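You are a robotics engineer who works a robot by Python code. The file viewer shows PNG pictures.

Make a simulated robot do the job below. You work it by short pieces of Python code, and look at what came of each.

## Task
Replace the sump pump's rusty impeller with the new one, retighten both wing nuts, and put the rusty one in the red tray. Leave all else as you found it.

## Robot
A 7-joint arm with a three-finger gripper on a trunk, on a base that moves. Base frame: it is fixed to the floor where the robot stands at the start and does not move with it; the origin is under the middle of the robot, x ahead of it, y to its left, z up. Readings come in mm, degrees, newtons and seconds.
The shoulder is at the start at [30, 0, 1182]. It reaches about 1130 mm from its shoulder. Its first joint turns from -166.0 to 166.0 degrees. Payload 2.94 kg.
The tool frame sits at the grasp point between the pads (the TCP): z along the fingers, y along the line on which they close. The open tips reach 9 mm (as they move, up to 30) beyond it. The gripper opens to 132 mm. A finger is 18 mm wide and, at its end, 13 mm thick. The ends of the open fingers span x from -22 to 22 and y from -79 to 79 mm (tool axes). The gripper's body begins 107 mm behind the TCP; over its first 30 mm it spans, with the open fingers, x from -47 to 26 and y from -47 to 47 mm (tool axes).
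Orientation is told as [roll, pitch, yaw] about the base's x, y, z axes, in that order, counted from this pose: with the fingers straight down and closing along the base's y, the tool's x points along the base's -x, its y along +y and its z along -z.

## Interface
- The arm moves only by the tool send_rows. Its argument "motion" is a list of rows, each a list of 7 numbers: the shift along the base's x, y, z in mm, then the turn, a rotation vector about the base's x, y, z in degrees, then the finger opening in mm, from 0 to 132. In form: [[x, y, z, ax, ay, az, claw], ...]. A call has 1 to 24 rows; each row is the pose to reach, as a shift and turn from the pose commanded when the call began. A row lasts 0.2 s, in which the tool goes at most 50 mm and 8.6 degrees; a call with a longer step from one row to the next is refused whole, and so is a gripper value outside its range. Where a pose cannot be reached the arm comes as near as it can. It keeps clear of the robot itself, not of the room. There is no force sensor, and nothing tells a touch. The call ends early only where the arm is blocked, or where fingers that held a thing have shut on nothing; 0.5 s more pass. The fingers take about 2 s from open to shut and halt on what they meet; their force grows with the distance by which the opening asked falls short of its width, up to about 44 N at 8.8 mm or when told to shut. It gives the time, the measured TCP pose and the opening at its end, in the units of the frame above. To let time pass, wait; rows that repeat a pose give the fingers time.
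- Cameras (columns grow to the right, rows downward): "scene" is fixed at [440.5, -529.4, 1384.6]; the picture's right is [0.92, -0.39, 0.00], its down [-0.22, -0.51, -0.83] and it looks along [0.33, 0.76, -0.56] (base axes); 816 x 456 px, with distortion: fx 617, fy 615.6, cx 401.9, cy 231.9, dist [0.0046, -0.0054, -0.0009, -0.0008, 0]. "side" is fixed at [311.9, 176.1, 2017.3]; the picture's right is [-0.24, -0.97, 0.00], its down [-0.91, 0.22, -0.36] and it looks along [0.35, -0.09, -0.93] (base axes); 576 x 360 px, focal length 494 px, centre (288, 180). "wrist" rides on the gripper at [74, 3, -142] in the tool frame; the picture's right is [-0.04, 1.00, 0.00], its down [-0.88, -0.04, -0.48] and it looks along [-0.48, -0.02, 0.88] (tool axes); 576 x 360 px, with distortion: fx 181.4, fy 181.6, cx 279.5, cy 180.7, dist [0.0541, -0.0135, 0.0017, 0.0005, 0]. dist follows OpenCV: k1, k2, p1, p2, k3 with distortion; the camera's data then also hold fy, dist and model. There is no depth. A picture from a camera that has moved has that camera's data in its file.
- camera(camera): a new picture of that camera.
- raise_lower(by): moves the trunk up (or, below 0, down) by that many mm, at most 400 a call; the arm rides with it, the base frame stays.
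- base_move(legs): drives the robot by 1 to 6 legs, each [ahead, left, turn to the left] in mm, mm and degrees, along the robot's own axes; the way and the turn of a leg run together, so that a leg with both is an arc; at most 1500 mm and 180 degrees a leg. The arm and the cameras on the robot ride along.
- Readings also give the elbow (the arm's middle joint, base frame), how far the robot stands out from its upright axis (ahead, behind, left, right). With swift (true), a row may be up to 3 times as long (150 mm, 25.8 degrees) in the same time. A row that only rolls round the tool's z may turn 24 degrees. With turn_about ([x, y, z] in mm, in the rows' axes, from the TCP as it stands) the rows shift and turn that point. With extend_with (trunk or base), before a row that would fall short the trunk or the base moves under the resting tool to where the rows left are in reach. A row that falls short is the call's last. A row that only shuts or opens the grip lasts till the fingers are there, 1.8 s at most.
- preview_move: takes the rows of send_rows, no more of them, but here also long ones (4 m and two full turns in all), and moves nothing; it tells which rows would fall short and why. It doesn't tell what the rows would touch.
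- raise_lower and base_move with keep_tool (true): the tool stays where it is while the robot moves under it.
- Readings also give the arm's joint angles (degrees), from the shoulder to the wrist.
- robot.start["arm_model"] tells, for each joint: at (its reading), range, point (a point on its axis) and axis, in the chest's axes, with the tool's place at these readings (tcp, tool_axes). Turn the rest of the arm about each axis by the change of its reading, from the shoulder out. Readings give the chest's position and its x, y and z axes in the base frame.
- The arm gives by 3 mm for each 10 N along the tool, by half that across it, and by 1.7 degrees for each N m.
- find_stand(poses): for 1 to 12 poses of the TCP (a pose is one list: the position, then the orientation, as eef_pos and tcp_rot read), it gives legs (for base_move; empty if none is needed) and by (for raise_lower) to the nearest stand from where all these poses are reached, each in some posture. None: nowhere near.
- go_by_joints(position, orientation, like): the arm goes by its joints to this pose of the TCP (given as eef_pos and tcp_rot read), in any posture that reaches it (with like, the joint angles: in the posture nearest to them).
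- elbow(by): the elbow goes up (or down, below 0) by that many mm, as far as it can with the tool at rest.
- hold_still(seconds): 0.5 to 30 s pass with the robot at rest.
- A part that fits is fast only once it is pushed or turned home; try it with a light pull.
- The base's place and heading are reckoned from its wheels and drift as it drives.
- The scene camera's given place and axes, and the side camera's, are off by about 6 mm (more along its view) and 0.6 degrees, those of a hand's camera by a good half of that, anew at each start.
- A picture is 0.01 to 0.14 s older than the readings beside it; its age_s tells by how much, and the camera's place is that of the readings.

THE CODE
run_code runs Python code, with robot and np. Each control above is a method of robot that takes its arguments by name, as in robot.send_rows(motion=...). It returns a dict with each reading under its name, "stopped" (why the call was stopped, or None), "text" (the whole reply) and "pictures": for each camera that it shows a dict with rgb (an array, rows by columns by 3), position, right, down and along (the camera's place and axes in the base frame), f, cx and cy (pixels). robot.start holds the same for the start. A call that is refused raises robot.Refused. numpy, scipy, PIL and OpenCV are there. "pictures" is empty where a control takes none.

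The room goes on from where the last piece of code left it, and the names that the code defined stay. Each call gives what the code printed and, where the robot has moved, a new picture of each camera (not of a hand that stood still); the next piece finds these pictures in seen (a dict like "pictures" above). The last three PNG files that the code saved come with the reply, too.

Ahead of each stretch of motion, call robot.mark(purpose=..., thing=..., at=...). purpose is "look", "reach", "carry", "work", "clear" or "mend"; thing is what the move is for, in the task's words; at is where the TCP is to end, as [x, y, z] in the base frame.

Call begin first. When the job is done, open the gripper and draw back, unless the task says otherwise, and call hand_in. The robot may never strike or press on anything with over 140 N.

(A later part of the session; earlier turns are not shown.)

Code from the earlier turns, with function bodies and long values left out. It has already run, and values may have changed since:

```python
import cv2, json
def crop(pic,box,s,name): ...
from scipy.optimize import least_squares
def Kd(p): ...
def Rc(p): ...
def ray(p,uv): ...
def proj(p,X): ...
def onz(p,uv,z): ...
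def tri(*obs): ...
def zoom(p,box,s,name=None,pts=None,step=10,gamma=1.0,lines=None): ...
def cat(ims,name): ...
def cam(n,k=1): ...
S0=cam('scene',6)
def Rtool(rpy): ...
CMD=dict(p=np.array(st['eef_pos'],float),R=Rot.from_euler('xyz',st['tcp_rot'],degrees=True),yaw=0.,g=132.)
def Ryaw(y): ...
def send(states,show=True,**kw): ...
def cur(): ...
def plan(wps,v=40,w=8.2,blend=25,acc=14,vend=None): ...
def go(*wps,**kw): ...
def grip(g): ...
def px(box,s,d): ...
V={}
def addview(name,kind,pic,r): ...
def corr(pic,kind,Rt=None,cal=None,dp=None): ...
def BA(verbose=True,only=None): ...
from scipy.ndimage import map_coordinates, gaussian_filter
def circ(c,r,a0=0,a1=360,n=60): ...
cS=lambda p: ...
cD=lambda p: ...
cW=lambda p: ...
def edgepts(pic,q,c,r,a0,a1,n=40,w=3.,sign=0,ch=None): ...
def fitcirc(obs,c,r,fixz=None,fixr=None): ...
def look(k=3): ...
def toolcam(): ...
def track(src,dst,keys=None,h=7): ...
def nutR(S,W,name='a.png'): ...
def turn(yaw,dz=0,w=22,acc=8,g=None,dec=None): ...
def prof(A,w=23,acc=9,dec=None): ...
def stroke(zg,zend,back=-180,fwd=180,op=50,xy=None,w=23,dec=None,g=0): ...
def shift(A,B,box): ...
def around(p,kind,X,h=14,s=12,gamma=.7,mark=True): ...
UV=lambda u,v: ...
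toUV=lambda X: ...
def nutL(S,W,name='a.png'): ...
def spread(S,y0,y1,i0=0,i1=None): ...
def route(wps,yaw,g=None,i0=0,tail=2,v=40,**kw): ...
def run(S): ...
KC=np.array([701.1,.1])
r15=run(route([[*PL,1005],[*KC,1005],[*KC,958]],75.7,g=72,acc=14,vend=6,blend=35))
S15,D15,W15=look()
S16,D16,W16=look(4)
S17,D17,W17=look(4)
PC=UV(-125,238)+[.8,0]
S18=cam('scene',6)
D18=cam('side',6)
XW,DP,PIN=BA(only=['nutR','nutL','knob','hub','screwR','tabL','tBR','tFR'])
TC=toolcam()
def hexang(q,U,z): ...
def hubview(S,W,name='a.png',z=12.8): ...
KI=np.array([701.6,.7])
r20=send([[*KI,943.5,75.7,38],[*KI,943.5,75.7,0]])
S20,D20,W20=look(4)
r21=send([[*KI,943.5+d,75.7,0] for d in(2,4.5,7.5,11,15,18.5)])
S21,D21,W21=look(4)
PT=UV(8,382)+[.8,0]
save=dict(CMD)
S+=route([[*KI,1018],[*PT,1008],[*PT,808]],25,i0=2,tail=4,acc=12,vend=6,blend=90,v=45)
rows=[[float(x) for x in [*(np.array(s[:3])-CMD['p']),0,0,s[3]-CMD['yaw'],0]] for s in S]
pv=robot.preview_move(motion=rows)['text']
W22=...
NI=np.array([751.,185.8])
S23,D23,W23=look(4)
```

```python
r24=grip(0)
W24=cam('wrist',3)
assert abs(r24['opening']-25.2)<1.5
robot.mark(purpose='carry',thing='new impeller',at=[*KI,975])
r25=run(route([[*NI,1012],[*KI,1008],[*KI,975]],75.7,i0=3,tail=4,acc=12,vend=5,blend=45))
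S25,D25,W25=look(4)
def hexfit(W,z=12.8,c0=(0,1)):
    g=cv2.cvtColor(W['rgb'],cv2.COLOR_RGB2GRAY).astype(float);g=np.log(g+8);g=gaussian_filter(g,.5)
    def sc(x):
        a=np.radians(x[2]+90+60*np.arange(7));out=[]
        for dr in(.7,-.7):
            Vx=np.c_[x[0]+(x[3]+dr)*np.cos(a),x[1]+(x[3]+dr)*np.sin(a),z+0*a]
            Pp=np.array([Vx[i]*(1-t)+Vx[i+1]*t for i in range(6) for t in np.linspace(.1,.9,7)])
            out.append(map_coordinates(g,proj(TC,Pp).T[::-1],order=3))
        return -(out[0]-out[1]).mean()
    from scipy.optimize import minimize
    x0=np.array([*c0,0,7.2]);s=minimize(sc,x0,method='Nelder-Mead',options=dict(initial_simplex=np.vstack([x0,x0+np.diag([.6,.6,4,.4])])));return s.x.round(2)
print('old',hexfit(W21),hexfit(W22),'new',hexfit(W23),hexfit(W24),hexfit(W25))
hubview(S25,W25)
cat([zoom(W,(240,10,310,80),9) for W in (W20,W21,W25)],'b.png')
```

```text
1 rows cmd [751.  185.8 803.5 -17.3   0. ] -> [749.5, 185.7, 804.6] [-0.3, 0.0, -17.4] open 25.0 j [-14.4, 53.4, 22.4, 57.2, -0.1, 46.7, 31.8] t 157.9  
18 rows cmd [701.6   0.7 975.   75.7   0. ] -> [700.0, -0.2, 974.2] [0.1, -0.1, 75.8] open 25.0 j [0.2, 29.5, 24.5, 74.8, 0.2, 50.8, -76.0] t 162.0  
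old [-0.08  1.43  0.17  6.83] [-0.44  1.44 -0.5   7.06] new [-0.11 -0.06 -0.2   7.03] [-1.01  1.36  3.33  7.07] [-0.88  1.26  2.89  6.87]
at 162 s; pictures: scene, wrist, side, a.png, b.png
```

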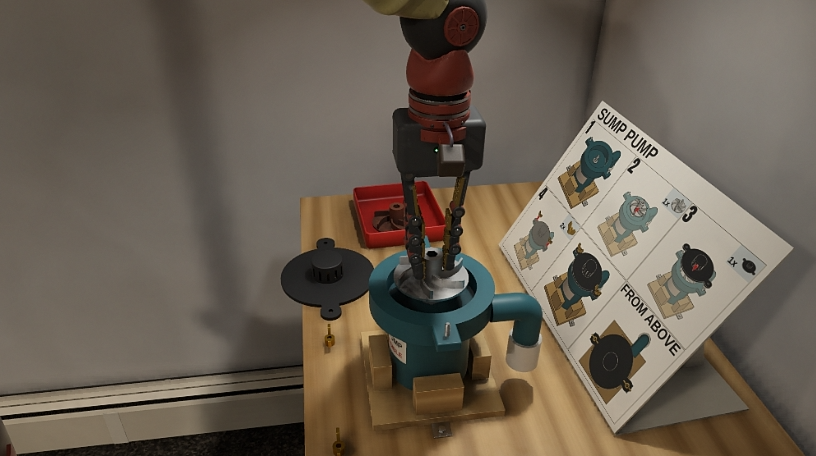

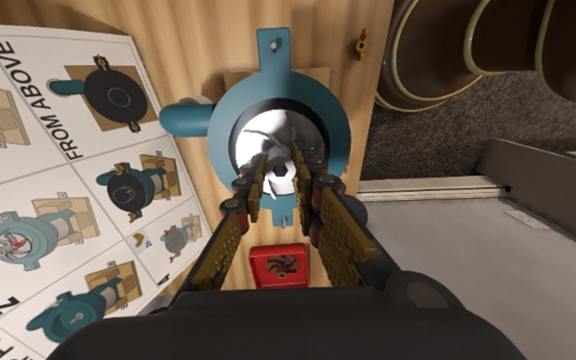

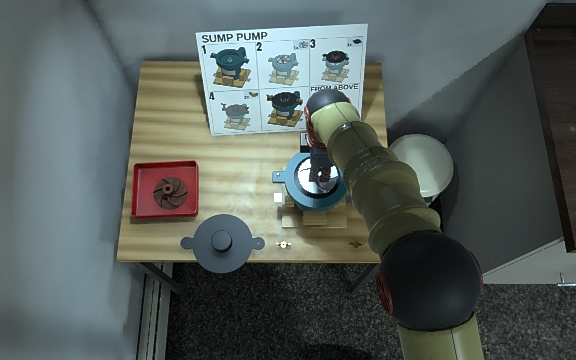

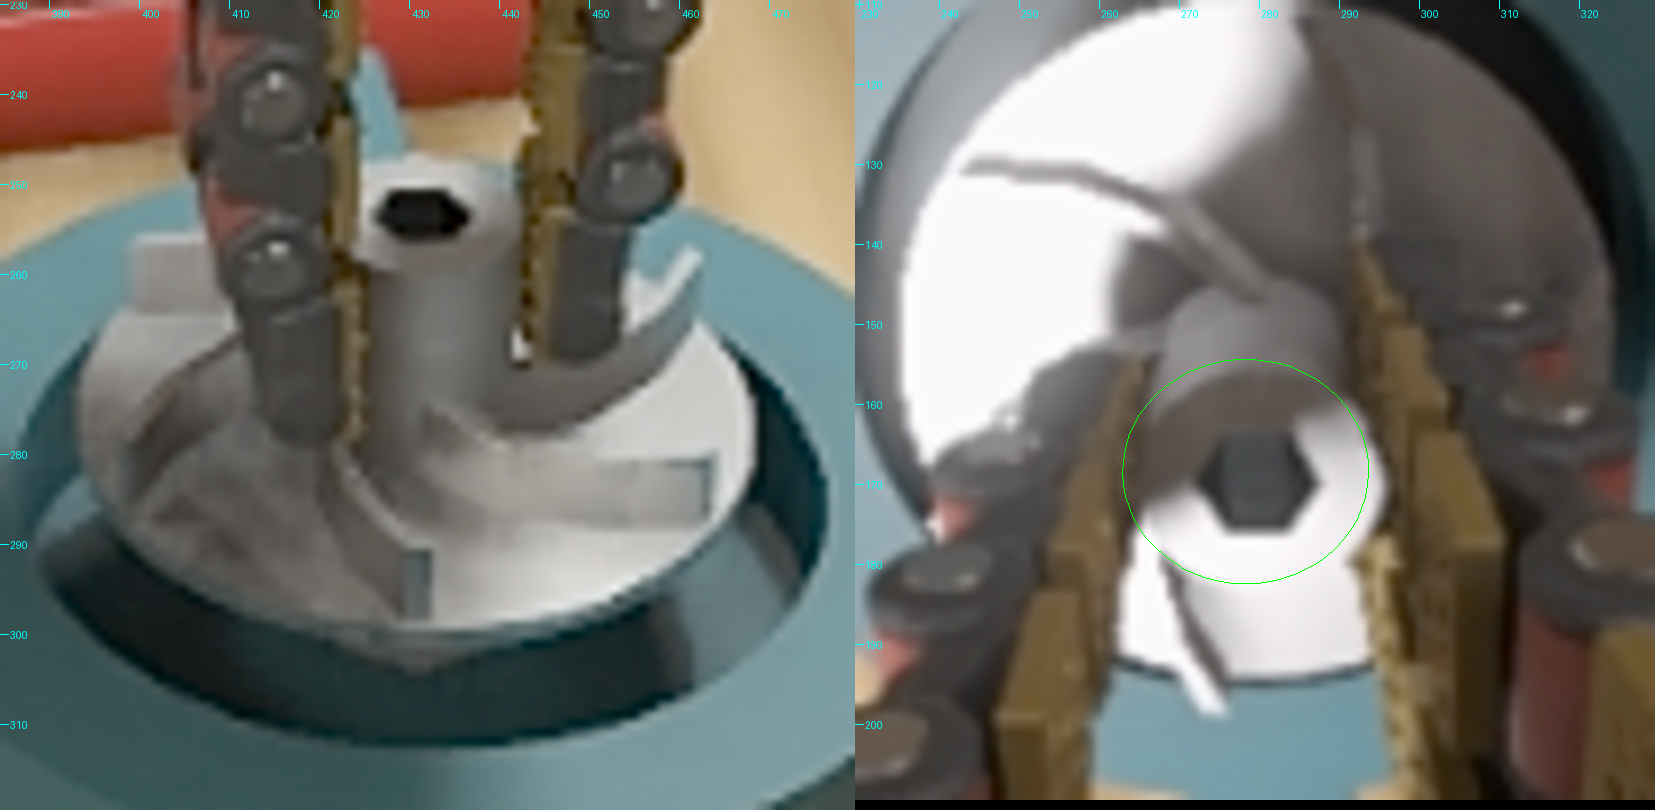

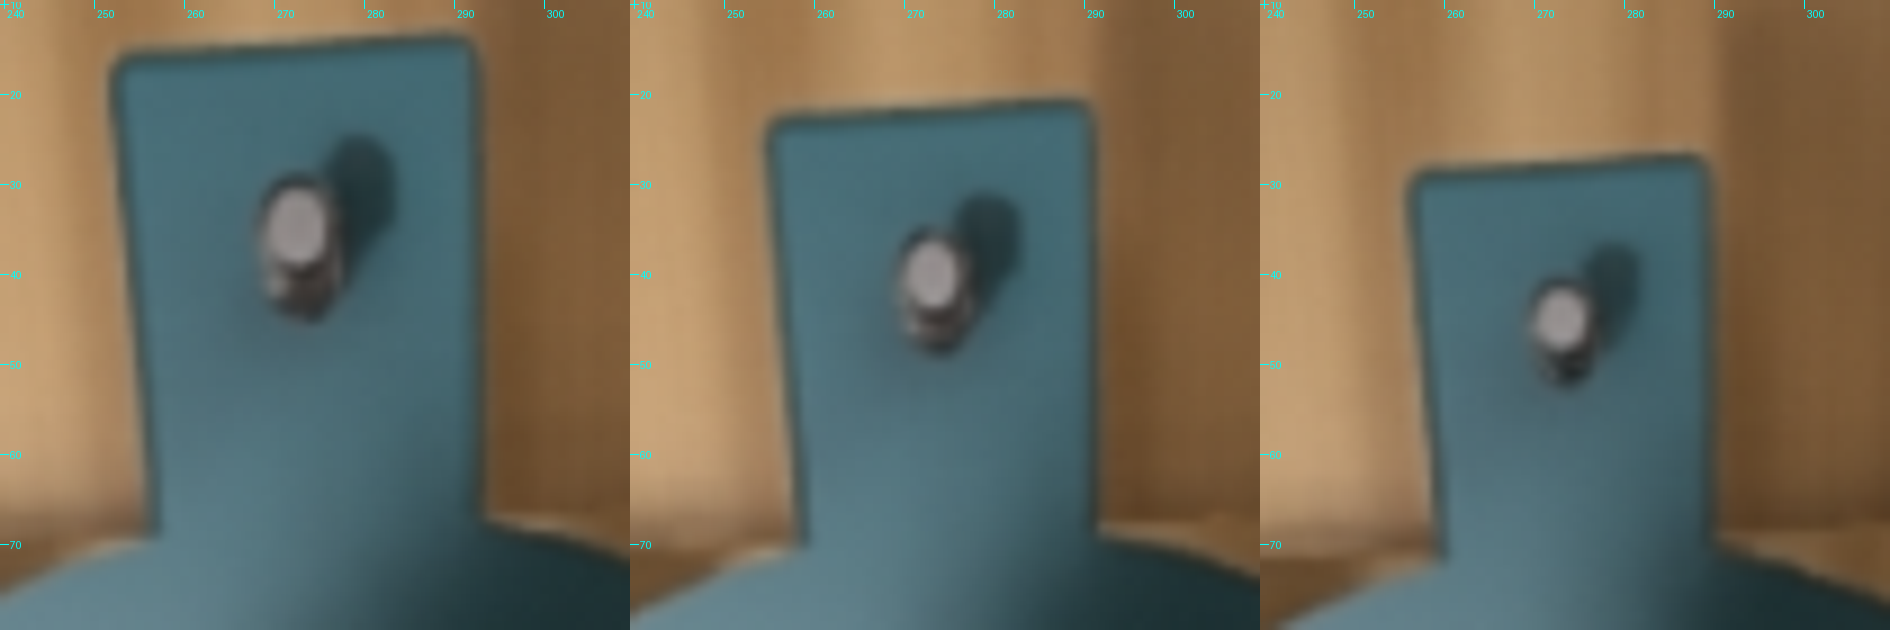

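```python
def handpose(W,r,extra):
    """true hand pose from the sheet and extra known points"""
    addview('Wt','W',W,r);track('W15','Wt');ob=dict(V.pop('Wt')['obs']);ob.update(extra)
    X=np.array([XW[k] for k in ob]);U=np.array(list(ob.values()));p0=np.array(r['eef_pos'],float);a0=np.array(r['tcp_rot'],float)
    w=np.array([.12 if k in extra else .25 for k in ob])[:,None]
    f=lambda x:np.r_[((proj(TC,(X-x[:3])@Rtool(x[3:]))-U)/w).ravel(),(x[:3]-p0)/.9,(x[3:]-a0)/.1]
    return least_squares(f,np.r_[p0,a0]).x,len(ob)
for W,r,u,h in[(W20,r20,(272.6,34.7),(-.1,1.4)),(W21,r21,(273.3,40),(-.1,1.4)),(W25,r25,(273.0,44.9),(-.9,1.3))]:
    x,n=handpose(W,r,dict(nutR=u));print(x,n,'hub',x[:3]+Rtool(x[3:])@[*h,12.8])
for u,z in[((431.5,274),931.6),((431.7,263.3),948),((431.4,253.2),962)]: print(onz(cS(S0),u,z))
```

```text
[701.24  -1.15 944.1   -0.09   0.17  75.64] 8 hub [699.91  -0.74 931.3 ]
[701.2   -1.08 960.77  -0.15   0.17  75.65] 8 hub [699.9   -0.68 947.97]
[700.52  -1.79 974.56   0.     0.04  75.64] 8 hub [699.49  -0.61 961.76]
[700.59  -0.23 931.6 ]
[700.31  -0.11 948.  ]
[700.2    1.62 962.  ]
at 162 s; pictures: none, as the robot has not moved
```

```python
K2=KI+[.5,-.1]
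robot.mark(purpose='work',thing='new impeller',at=[*K2,943])
r26=send([[*K2,z,78.1,0] for z in(973,970,967,963.5,960)])
if r26['eef_pos'][2]<964 and not r26['stopped']:
    r27=send([[*K2,z,78.1,0] for z in(956,951,946,942,939,937)])
S27,D27,W27=look(4)
hubview(S27,W27);print(hexfit(W27))
```

```text
5 rows cmd [702.1   0.6 960.   78.1   0. ] -> [700.2, -0.8, 962.0] [0.0, 0.2, 78.3] open 25.0 j [0.0, 30.3, 25.0, 74.7, -0.1, 49.6, -78.2] t 163.3  
6 rows cmd [702.1   0.6 937.   78.1   0. ] -> [701.9, 0.7, 942.8] [-0.1, 0.1, 78.2] open 25.0 j [0.0, 31.8, 25.7, 74.2, 0.0, 48.1, -78.3] t 164.7  
[0.42 1.23 1.95 7.85]
at 165 s; pictures: scene, wrist, side, a.png
```

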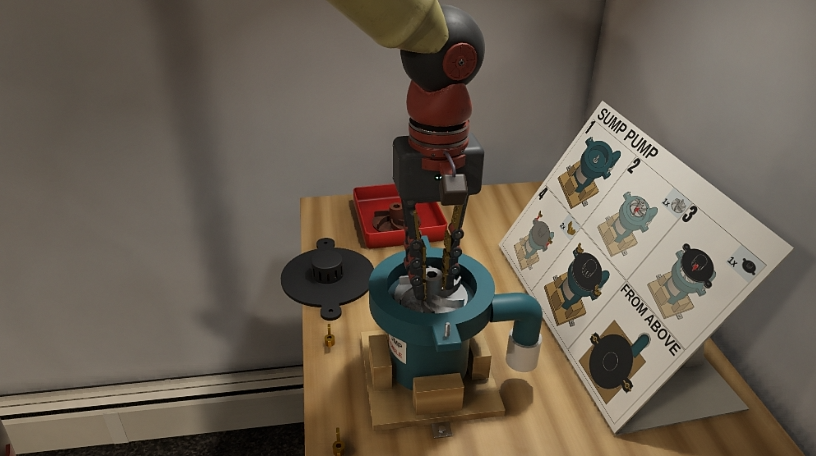

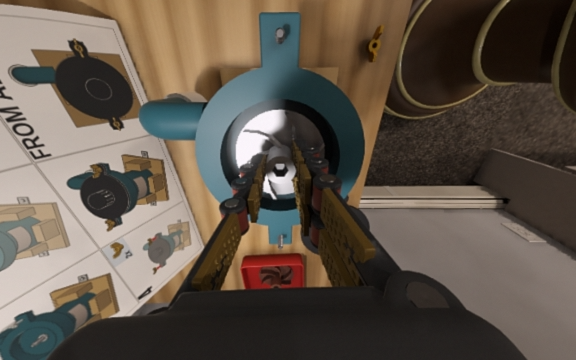

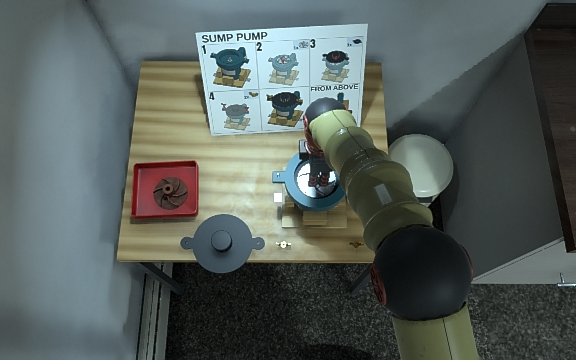

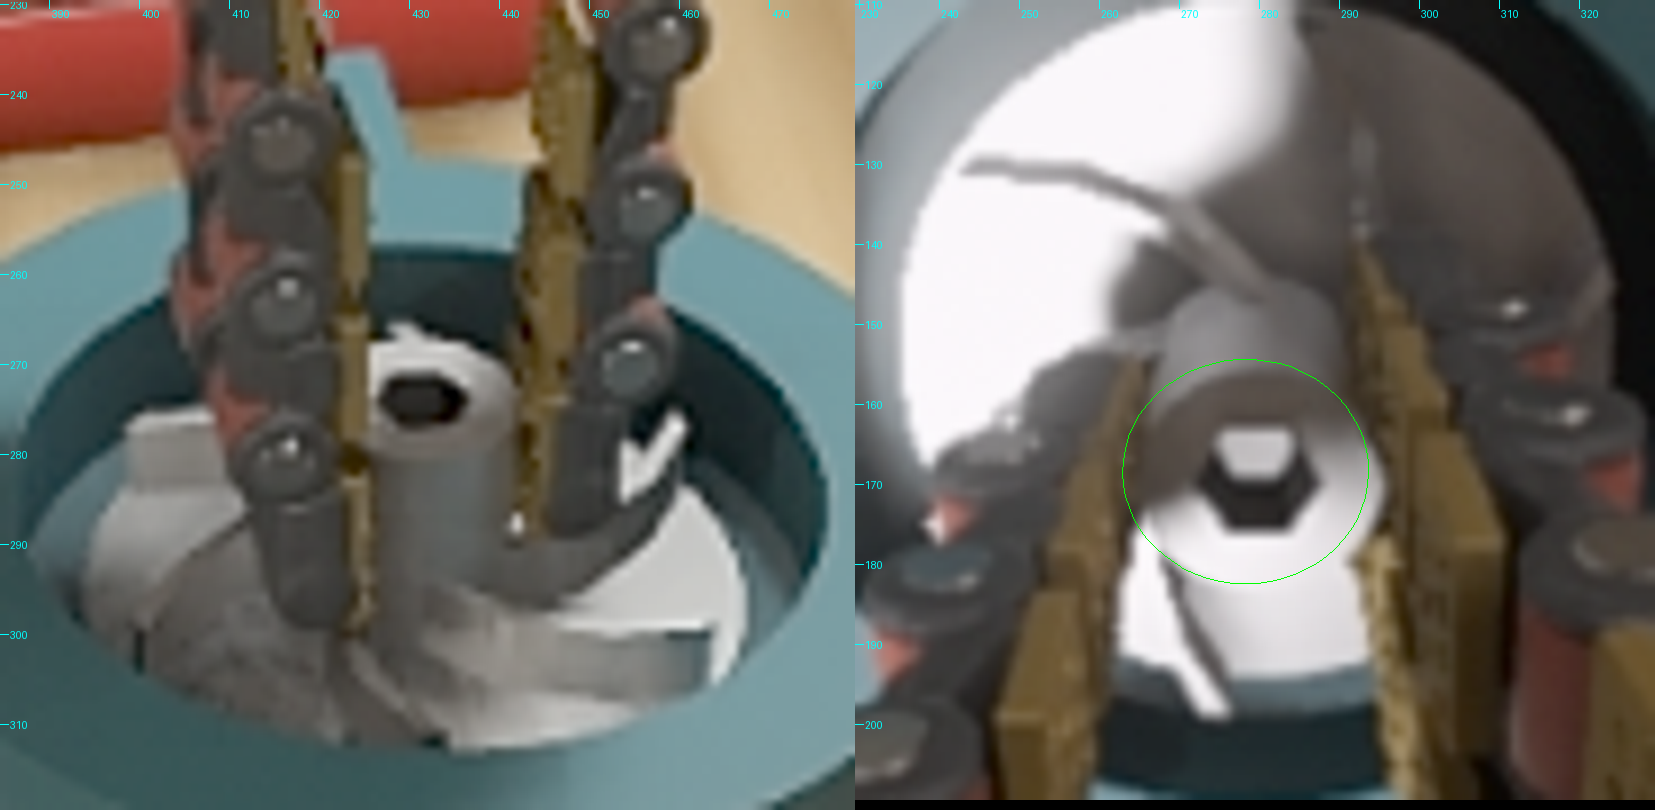

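```python
robot.mark(purpose='work',thing='new impeller',at=[*K2,944.5])
r28=send([[*K2,z,78.1,0] for z in(935,934)])
S28,D28,W28=look(4)
r29=send([[*K2,z,78.1,0] for z in(938,942,944.5)])
S29,D29,W29=look(4)
hubview(S29,W29)
for A,B in((S27,S28),(S28,S29),(S27,S29)): print(shift(A,B,(425,268,440,280)),shift(A,B,(445,296,468,308)),shift(A,B,(395,272,408,300)))
for W,r in((W27,r27),(W28,r28),(W29,r29)): print(handpose(W,r,{}))
```

```text
2 rows cmd [702.1   0.6 934.   78.1   0. ] -> [701.9, 0.7, 942.8] [0.0, 0.1, 78.2] open 25.0 j [0.0, 32.1, 25.5, 73.8, 0.0, 48.3, -78.3] t 165.3  
3 rows cmd [702.1   0.6 944.5  78.1   0. ] -> [702.1, 0.7, 942.9] [0.4, -0.1, 78.2] open 25.0 j [0.0, 31.7, 25.6, 74.2, 0.1, 48.4, -78.3] t 166.1  
(array([-0.01,  0.  ]), np.float64(1.0)) (array([ 0.01, -0.01]), np.float64(1.0)) (array([ 0.02, -0.06]), np.float64(1.0))
(array([ 0.07, -0.04]), np.float64(1.0)) (array([0.02, 0.03]), np.float64(1.0)) (array([ 0.08, -0.11]), np.float64(0.99))
(array([ 0.06, -0.04]), np.float64(1.0)) (array([0.02, 0.02]), np.float64(1.0)) (array([ 0.08, -0.16]), np.float64(0.99))
(array([701.73,  -0.47, 942.37,  -0.08,   0.14,  78.15]), 7)
(array([702.14,  -0.7 , 942.26,  -0.  ,   0.17,  78.17]), 7)
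(array([702.5 ,  -1.19, 942.76,   0.36,   0.06,  78.22]), 7)
at 166 s; pictures: scene, wrist, side, a.png
```

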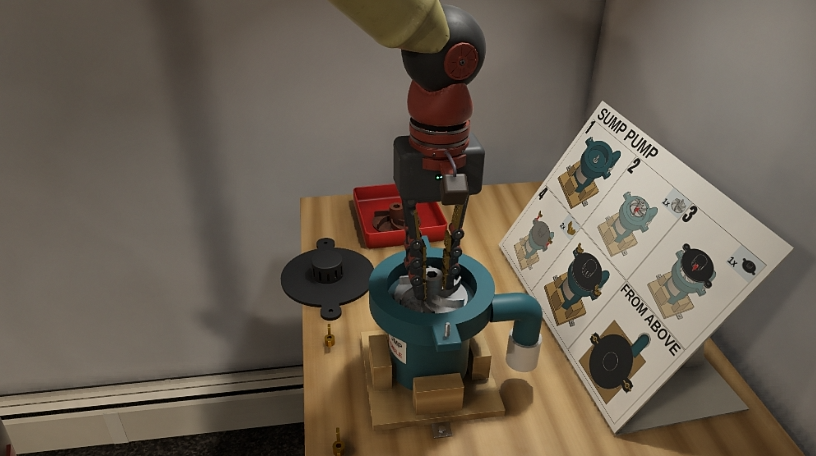

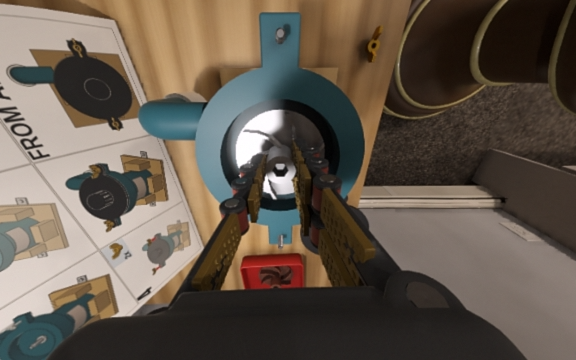

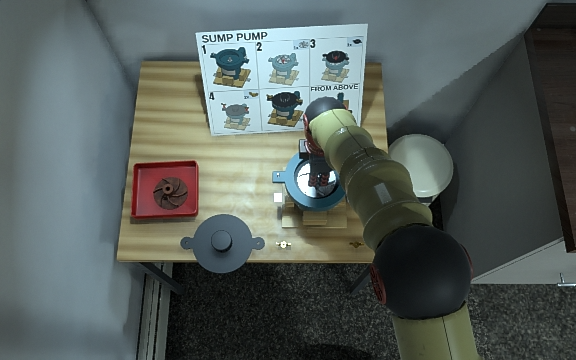

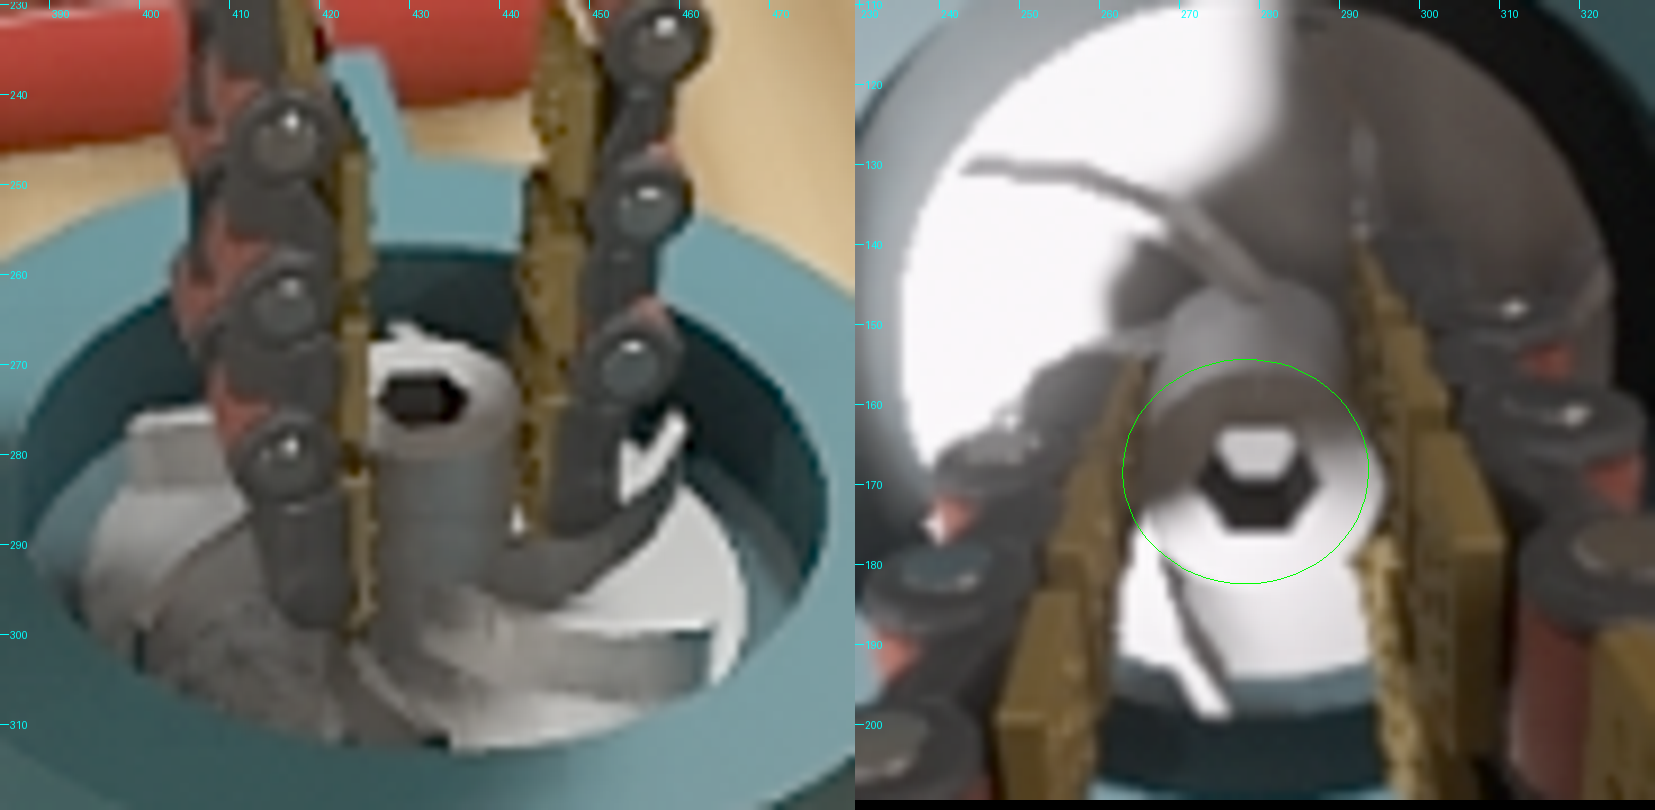

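```python
robot.mark(purpose='clear',thing='new impeller',at=[*K2,995])
send([[*K2,944.5,78.1,46]])
PC2=PC+[-1.,-.3]
robot.mark(purpose='reach',thing='pump cover',at=[*PC2,797.5])
S=route([[*K2,1000],[*PC2,995],[*PC2,797.5]],75.7,g=72,i0=3,acc=14,vend=6,blend=42)
for s in S[:2]: s[4]=46
r30=run(S)
S30,D30,W30=look(4)
cat([zoom(S,(385,250,480,320),9,gamma=.7) for S in(S18,S30)],'a.png')
cat([zoom(W,(200,0,360,260),4,gamma=.7,lines=[proj(TC,circ([0,0,4.7],25))]) for W in(W15,W17,W30)],'b.png')
cat([zoom(D,(295,152,341,200),14) for D in (D18,D30)],'c.png')
```

```text
1 rows cmd [702.1   0.6 944.5  78.1  46. ] -> [700.6, 0.8, 944.1] [-0.3, 0.2, 78.3] open 45.8 j [0.0, 31.3, 25.7, 74.5, -0.3, 48.0, -78.0] t 167.2  
17 rows cmd [637.7 260.9 797.5  75.7  72. ] -> [637.7, 261.5, 796.6] [0.0, -0.1, 76.0] open 71.7 j [-23.3, 41.7, 30.8, 71.0, 0.1, 36.0, -52.8] t 171.0
at 171 s; pictures: scene, wrist, side, a.png, b.png, c.png
```

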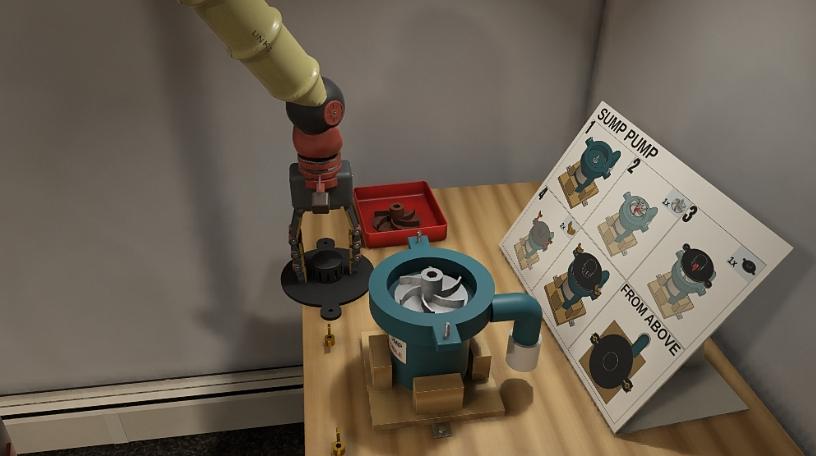

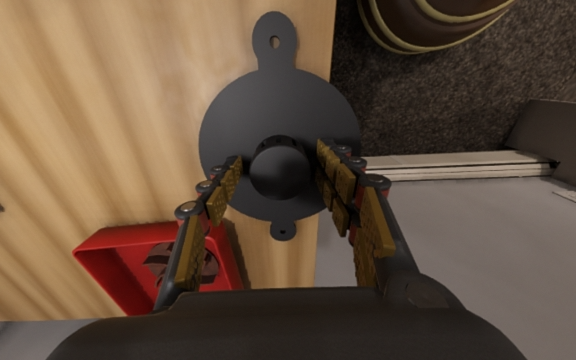

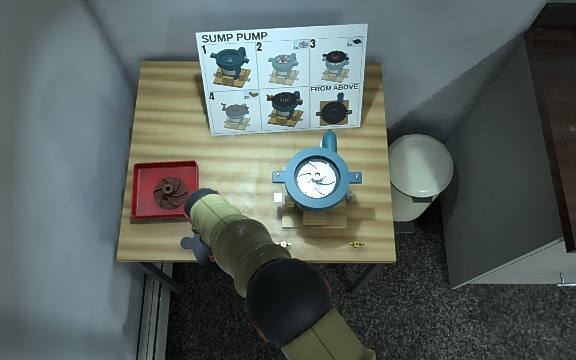

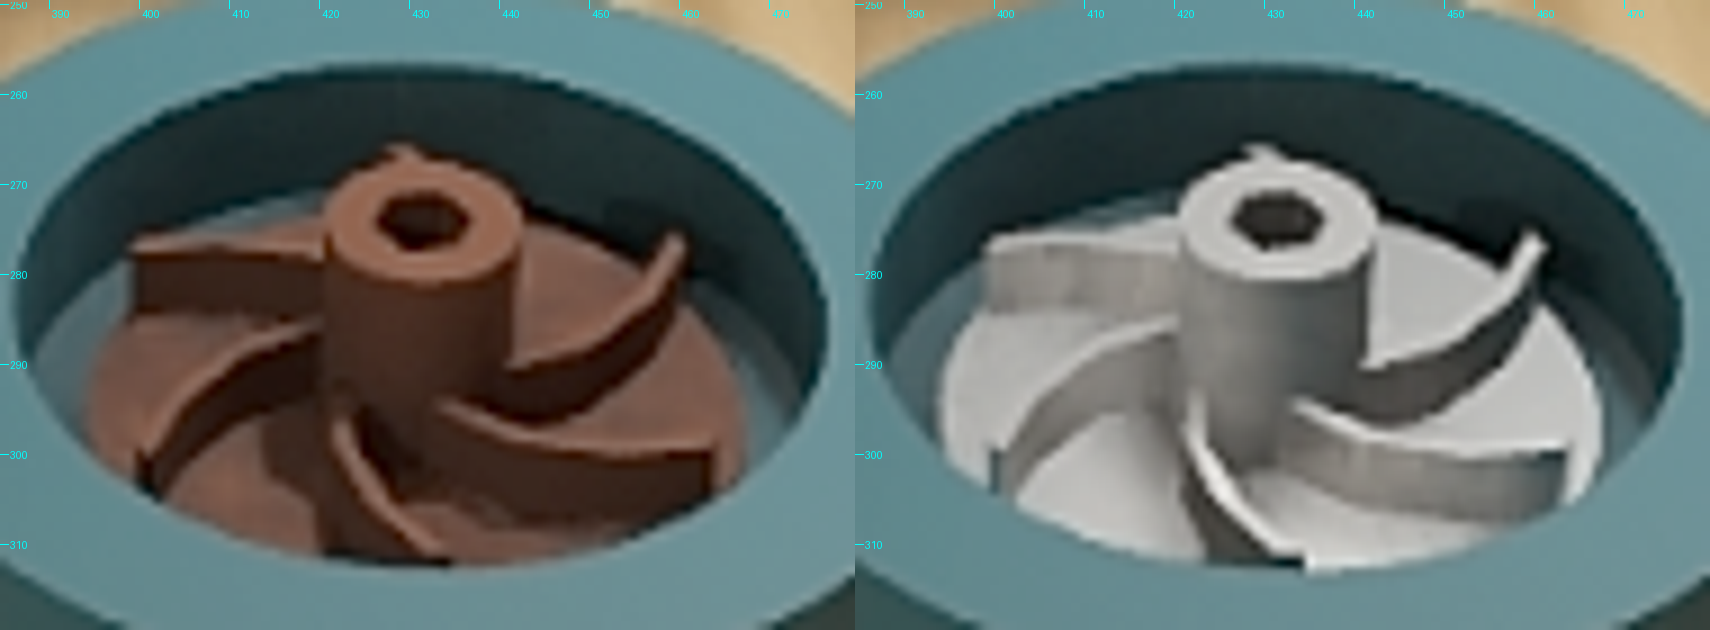

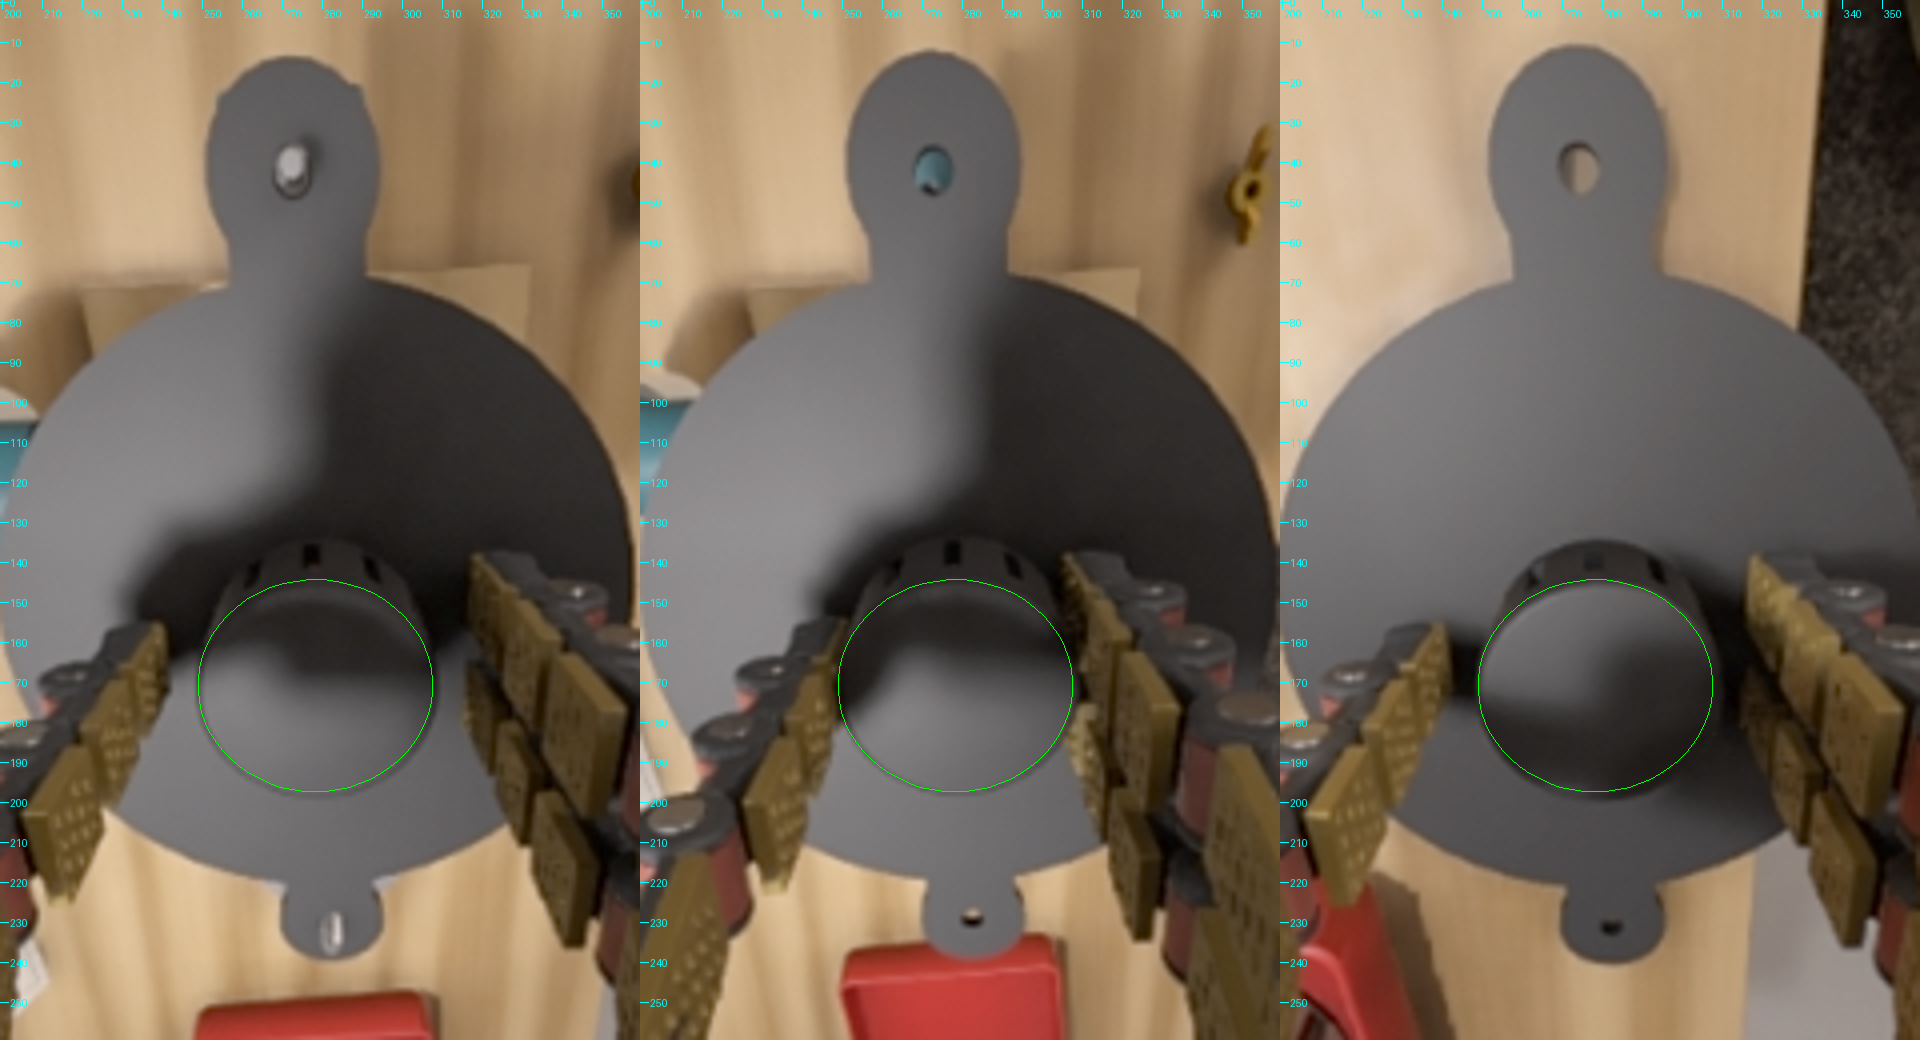

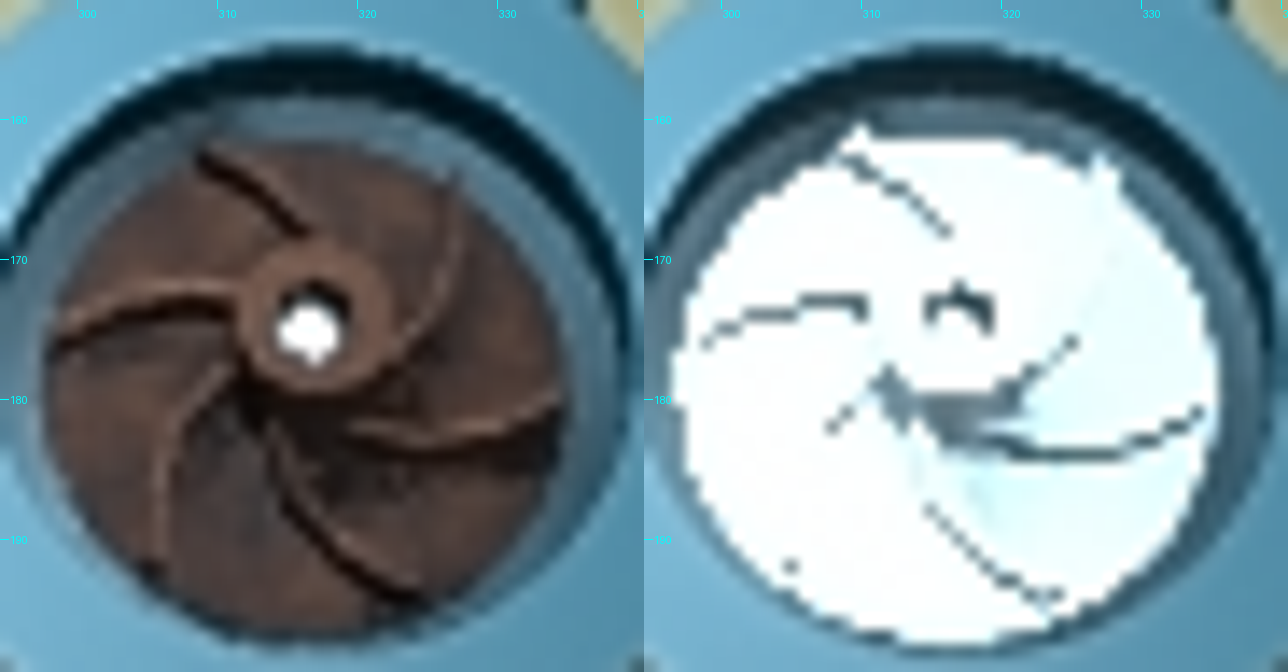

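```python
r31=grip(0)
assert abs(r31['opening']-50.8)<1.5
robot.mark(purpose='carry',thing='pump cover',at=[*KC,976])
r32=run(route([[*PC2,1010],[*KC,1006],[*KC,976]],76.0,i0=3,tail=3,acc=10,vend=5,blend=45))
S32,D32,W32=look(4)
def coverfit(W):
    ob=[]
    cs=[]
    for x0 in (93,-93):
        c=np.array([x0,.7,33.]);a=(-110,110) if x0>0 else (80,280)
        for it in range(2):
            U=edgepts(W,TC,c,16,*a,w=3);x,e=fitcirc([(TC,U)],c,16,fixz=33);c=x[:3]
        cs.append(x)
    cs=np.array(cs);o=TC['position'];k=186.6/np.linalg.norm(cs[0,:2]-cs[1,:2])
    return o+(cs[:,:3]-o)*k,cs[:,3]*k
for W in (W15,W16,W17,W32): print(*coverfit(W))
cat([zoom(W,(245,8,305,68),10,gamma=.7) for W in(W15,W32)]+[zoom(W32,(262,205,302,245),14,gamma=.7)],'a.png')
cat([zoom(S32,(425,298,470,355),14,gamma=.6),zoom(S32,(398,212,440,255),14,gamma=.6)],'b.png')
print(handpose(W15,r15,dict(nutR=(272.5,40))),handpose(W15,r15,{}),handpose(W32,r32,{}))
```

```text
1 rows cmd [637.7 260.9 797.5  75.7   0. ] -> [635.9, 261.4, 796.8] [-0.1, 0.3, 75.6] open 50.9 j [-23.4, 41.9, 30.7, 70.9, -0.2, 36.3, -52.0] t 172.5  
18 rows cmd [701.1   0.1 976.   76.    0. ] -> [699.1, -1.2, 976.4] [-0.1, 0.1, 76.1] open 50.9 j [0.1, 29.0, 25.2, 74.6, -0.1, 50.8, -76.2] t 176.5  
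[[ 92.36   0.1   35.57]
 [-94.24   0.74  35.57]] [16.44 16.28]
[[ 93.04   0.3   35.94]
 [-93.56   1.17  35.94]] [16.47 16.23]
[[ 92.99   0.33  35.88]
 [-93.61   1.22  35.88]] [16.45 16.52]
[[ 92.82   0.12  31.41]
 [-93.78   1.58  31.41]] [16.24 16.11]
(array([700.72,  -1.23, 959.13,  -0.03,   0.11,  75.62]), 8) (array([700.51,  -1.32, 959.24,  -0.04,   0.09,  75.64]), 7) (array([700.29,  -2.  , 976.46,  -0.16,   0.12,  76.1 ]), 7)
at 177 s; pictures: scene, wrist, side, a.png, b.png
```

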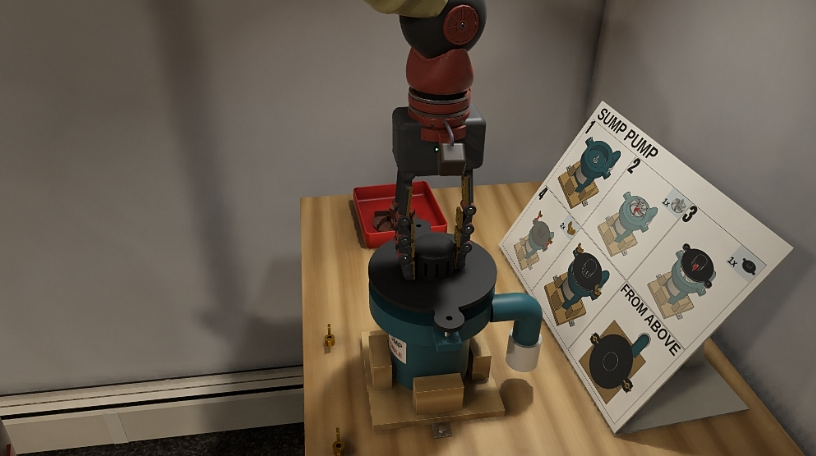

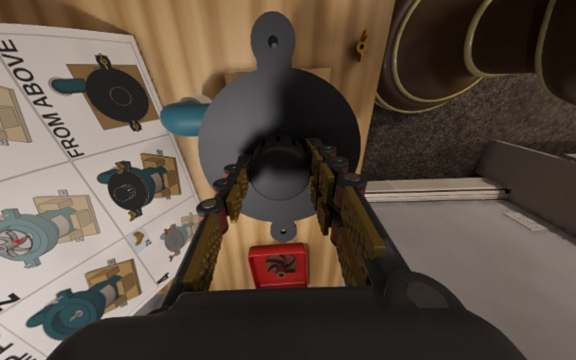

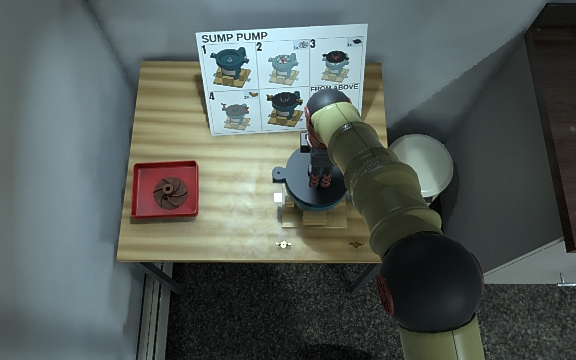

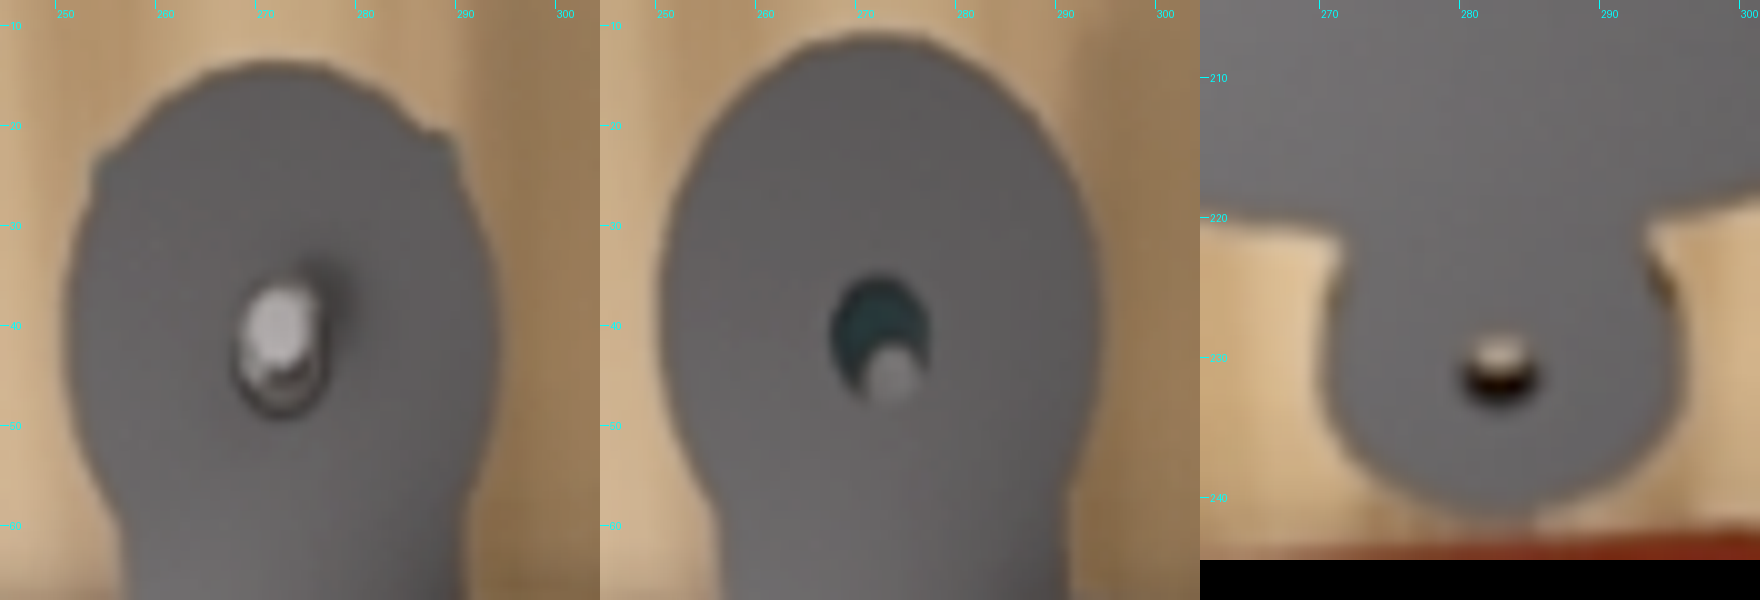

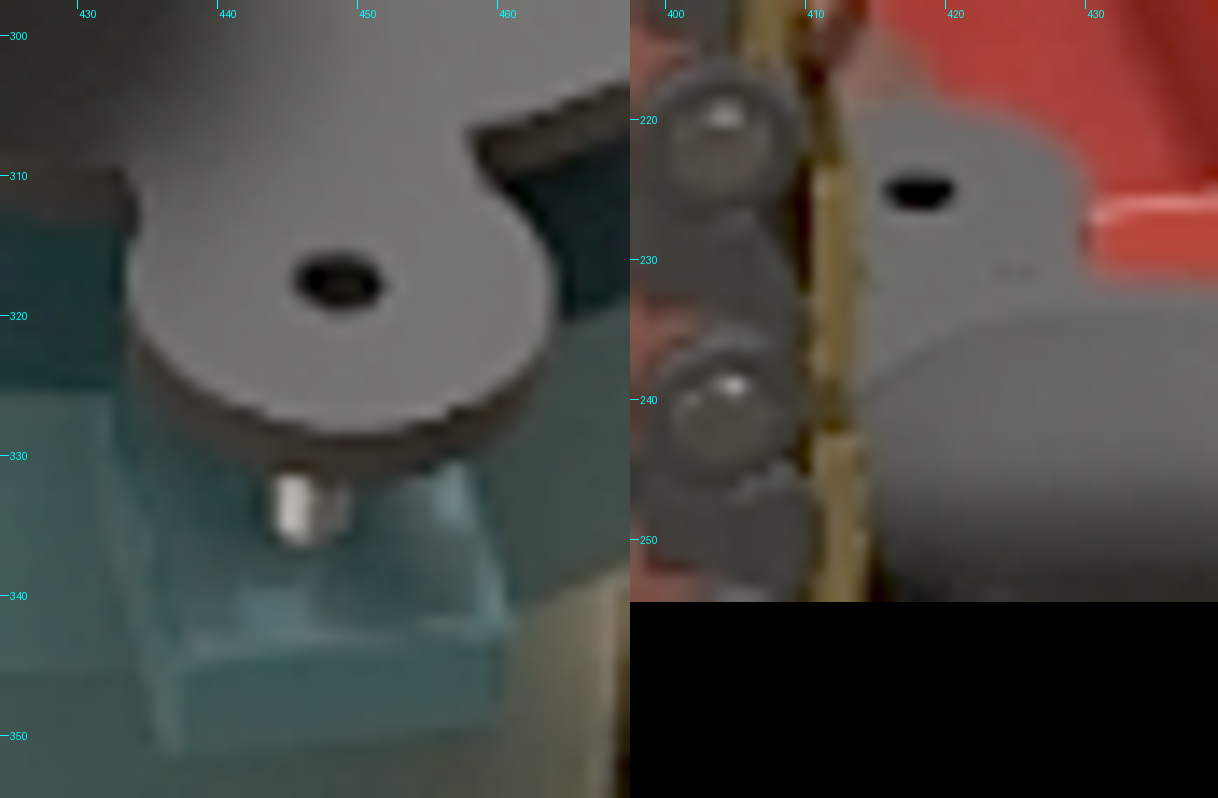

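```python
x32,_=handpose(W32,r32,dict(nutR=(273.7,45.2)));x15,_=handpose(W15,r15,dict(nutR=(272.5,40)))
H32=x32[:3]+coverfit(W32)[0]@Rtool(x32[3:]).T;H15=x15[:3]+coverfit(W15)[0]@Rtool(x15[3:]).T
print(x32,H32,H15,sep='\n');print('wrist: offsets uv',[toUV(a)-toUV(b) for a,b in zip(H32,H15)])
for z in(944,945,946): print('scene',z,toUV(onz(cS(S0),(448.7,317.6),z))-toUV(onz(cS(S0),(447.2,323),934.8)),toUV(onz(cS(S0),(418.2,225.2),z))-toUV(onz(cS(S0),(418.7,231),934.2)))
```

```text
[700.31  -1.56 976.4   -0.18   0.16  76.03]
[[677.86 -91.71 945.26]
 [721.5   89.71 944.73]]
[[677.7  -90.75 923.74]
 [723.41  90.17 923.39]]
wrist: offsets uv [array([ 0.39, -0.89]), array([-1.74, -0.91])]
scene 944 [ 0.89 -1.6 ] [-0.99 -0.54]
scene 945 [ 0.61 -2.69] [-1.27 -2.05]
scene 946 [ 0.32 -3.79] [-1.54 -3.56]
at 177 s; pictures: none, as the robot has not moved
```

```python
K3=KC+[.75,.9]
robot.mark(purpose='carry',thing='pump cover',at=[*K3,954])
r33=send([[*K3,z,75.4,0] for z in(974.5,972.5,970,967,964)])
if r33['eef_pos'][2]<967.5 and not r33['stopped']:
    r33=send([[*K3,z,75.4,0] for z in(961,957,954,952)])
S33,D33,W33=look(4)
print(*coverfit(W33))
cat([zoom(W,(245,8,305,68),10,gamma=.7) for W in(W16,W33)]+[zoom(W33,(262,205,302,245),14,gamma=.7)],'a.png')
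cat([zoom(S,(360,215,505,360),6,gamma=.6) for S in (S16,S33)],'b.png')
print([shift(S16,S33,b) for b in[(430,315,465,348),(366,285,400,325),(470,285,497,320),(412,228,432,246)]])
```

```text
5 rows cmd [701.8   1.  964.   75.4   0. ] -> [701.0, 0.5, 964.8] [-0.1, 0.1, 75.7] open 50.9 j [0.0, 29.8, 25.5, 74.3, -0.1, 50.0, -75.5] t 177.8  
4 rows cmd [701.8   1.  952.   75.4   0. ] -> [701.2, 1.5, 956.0] [0.0, 0.2, 75.6] open 50.9 j [-0.1, 30.6, 25.8, 73.9, -0.2, 49.4, -75.4] t 178.8  
[[ 93.05   0.11  32.43]
 [-93.54   1.46  32.43]] [16.37 16.34]
[(array([ 0.27, -0.65]), np.float64(0.93)), (array([ 0.16, -0.  ]), np.float64(0.98)), (array([ 0.07, -0.17]), np.float64(0.98)), (array([0.  , 0.02]), np.float64(0.92))]
at 179 s; pictures: scene, wrist, side, a.png, b.png
```

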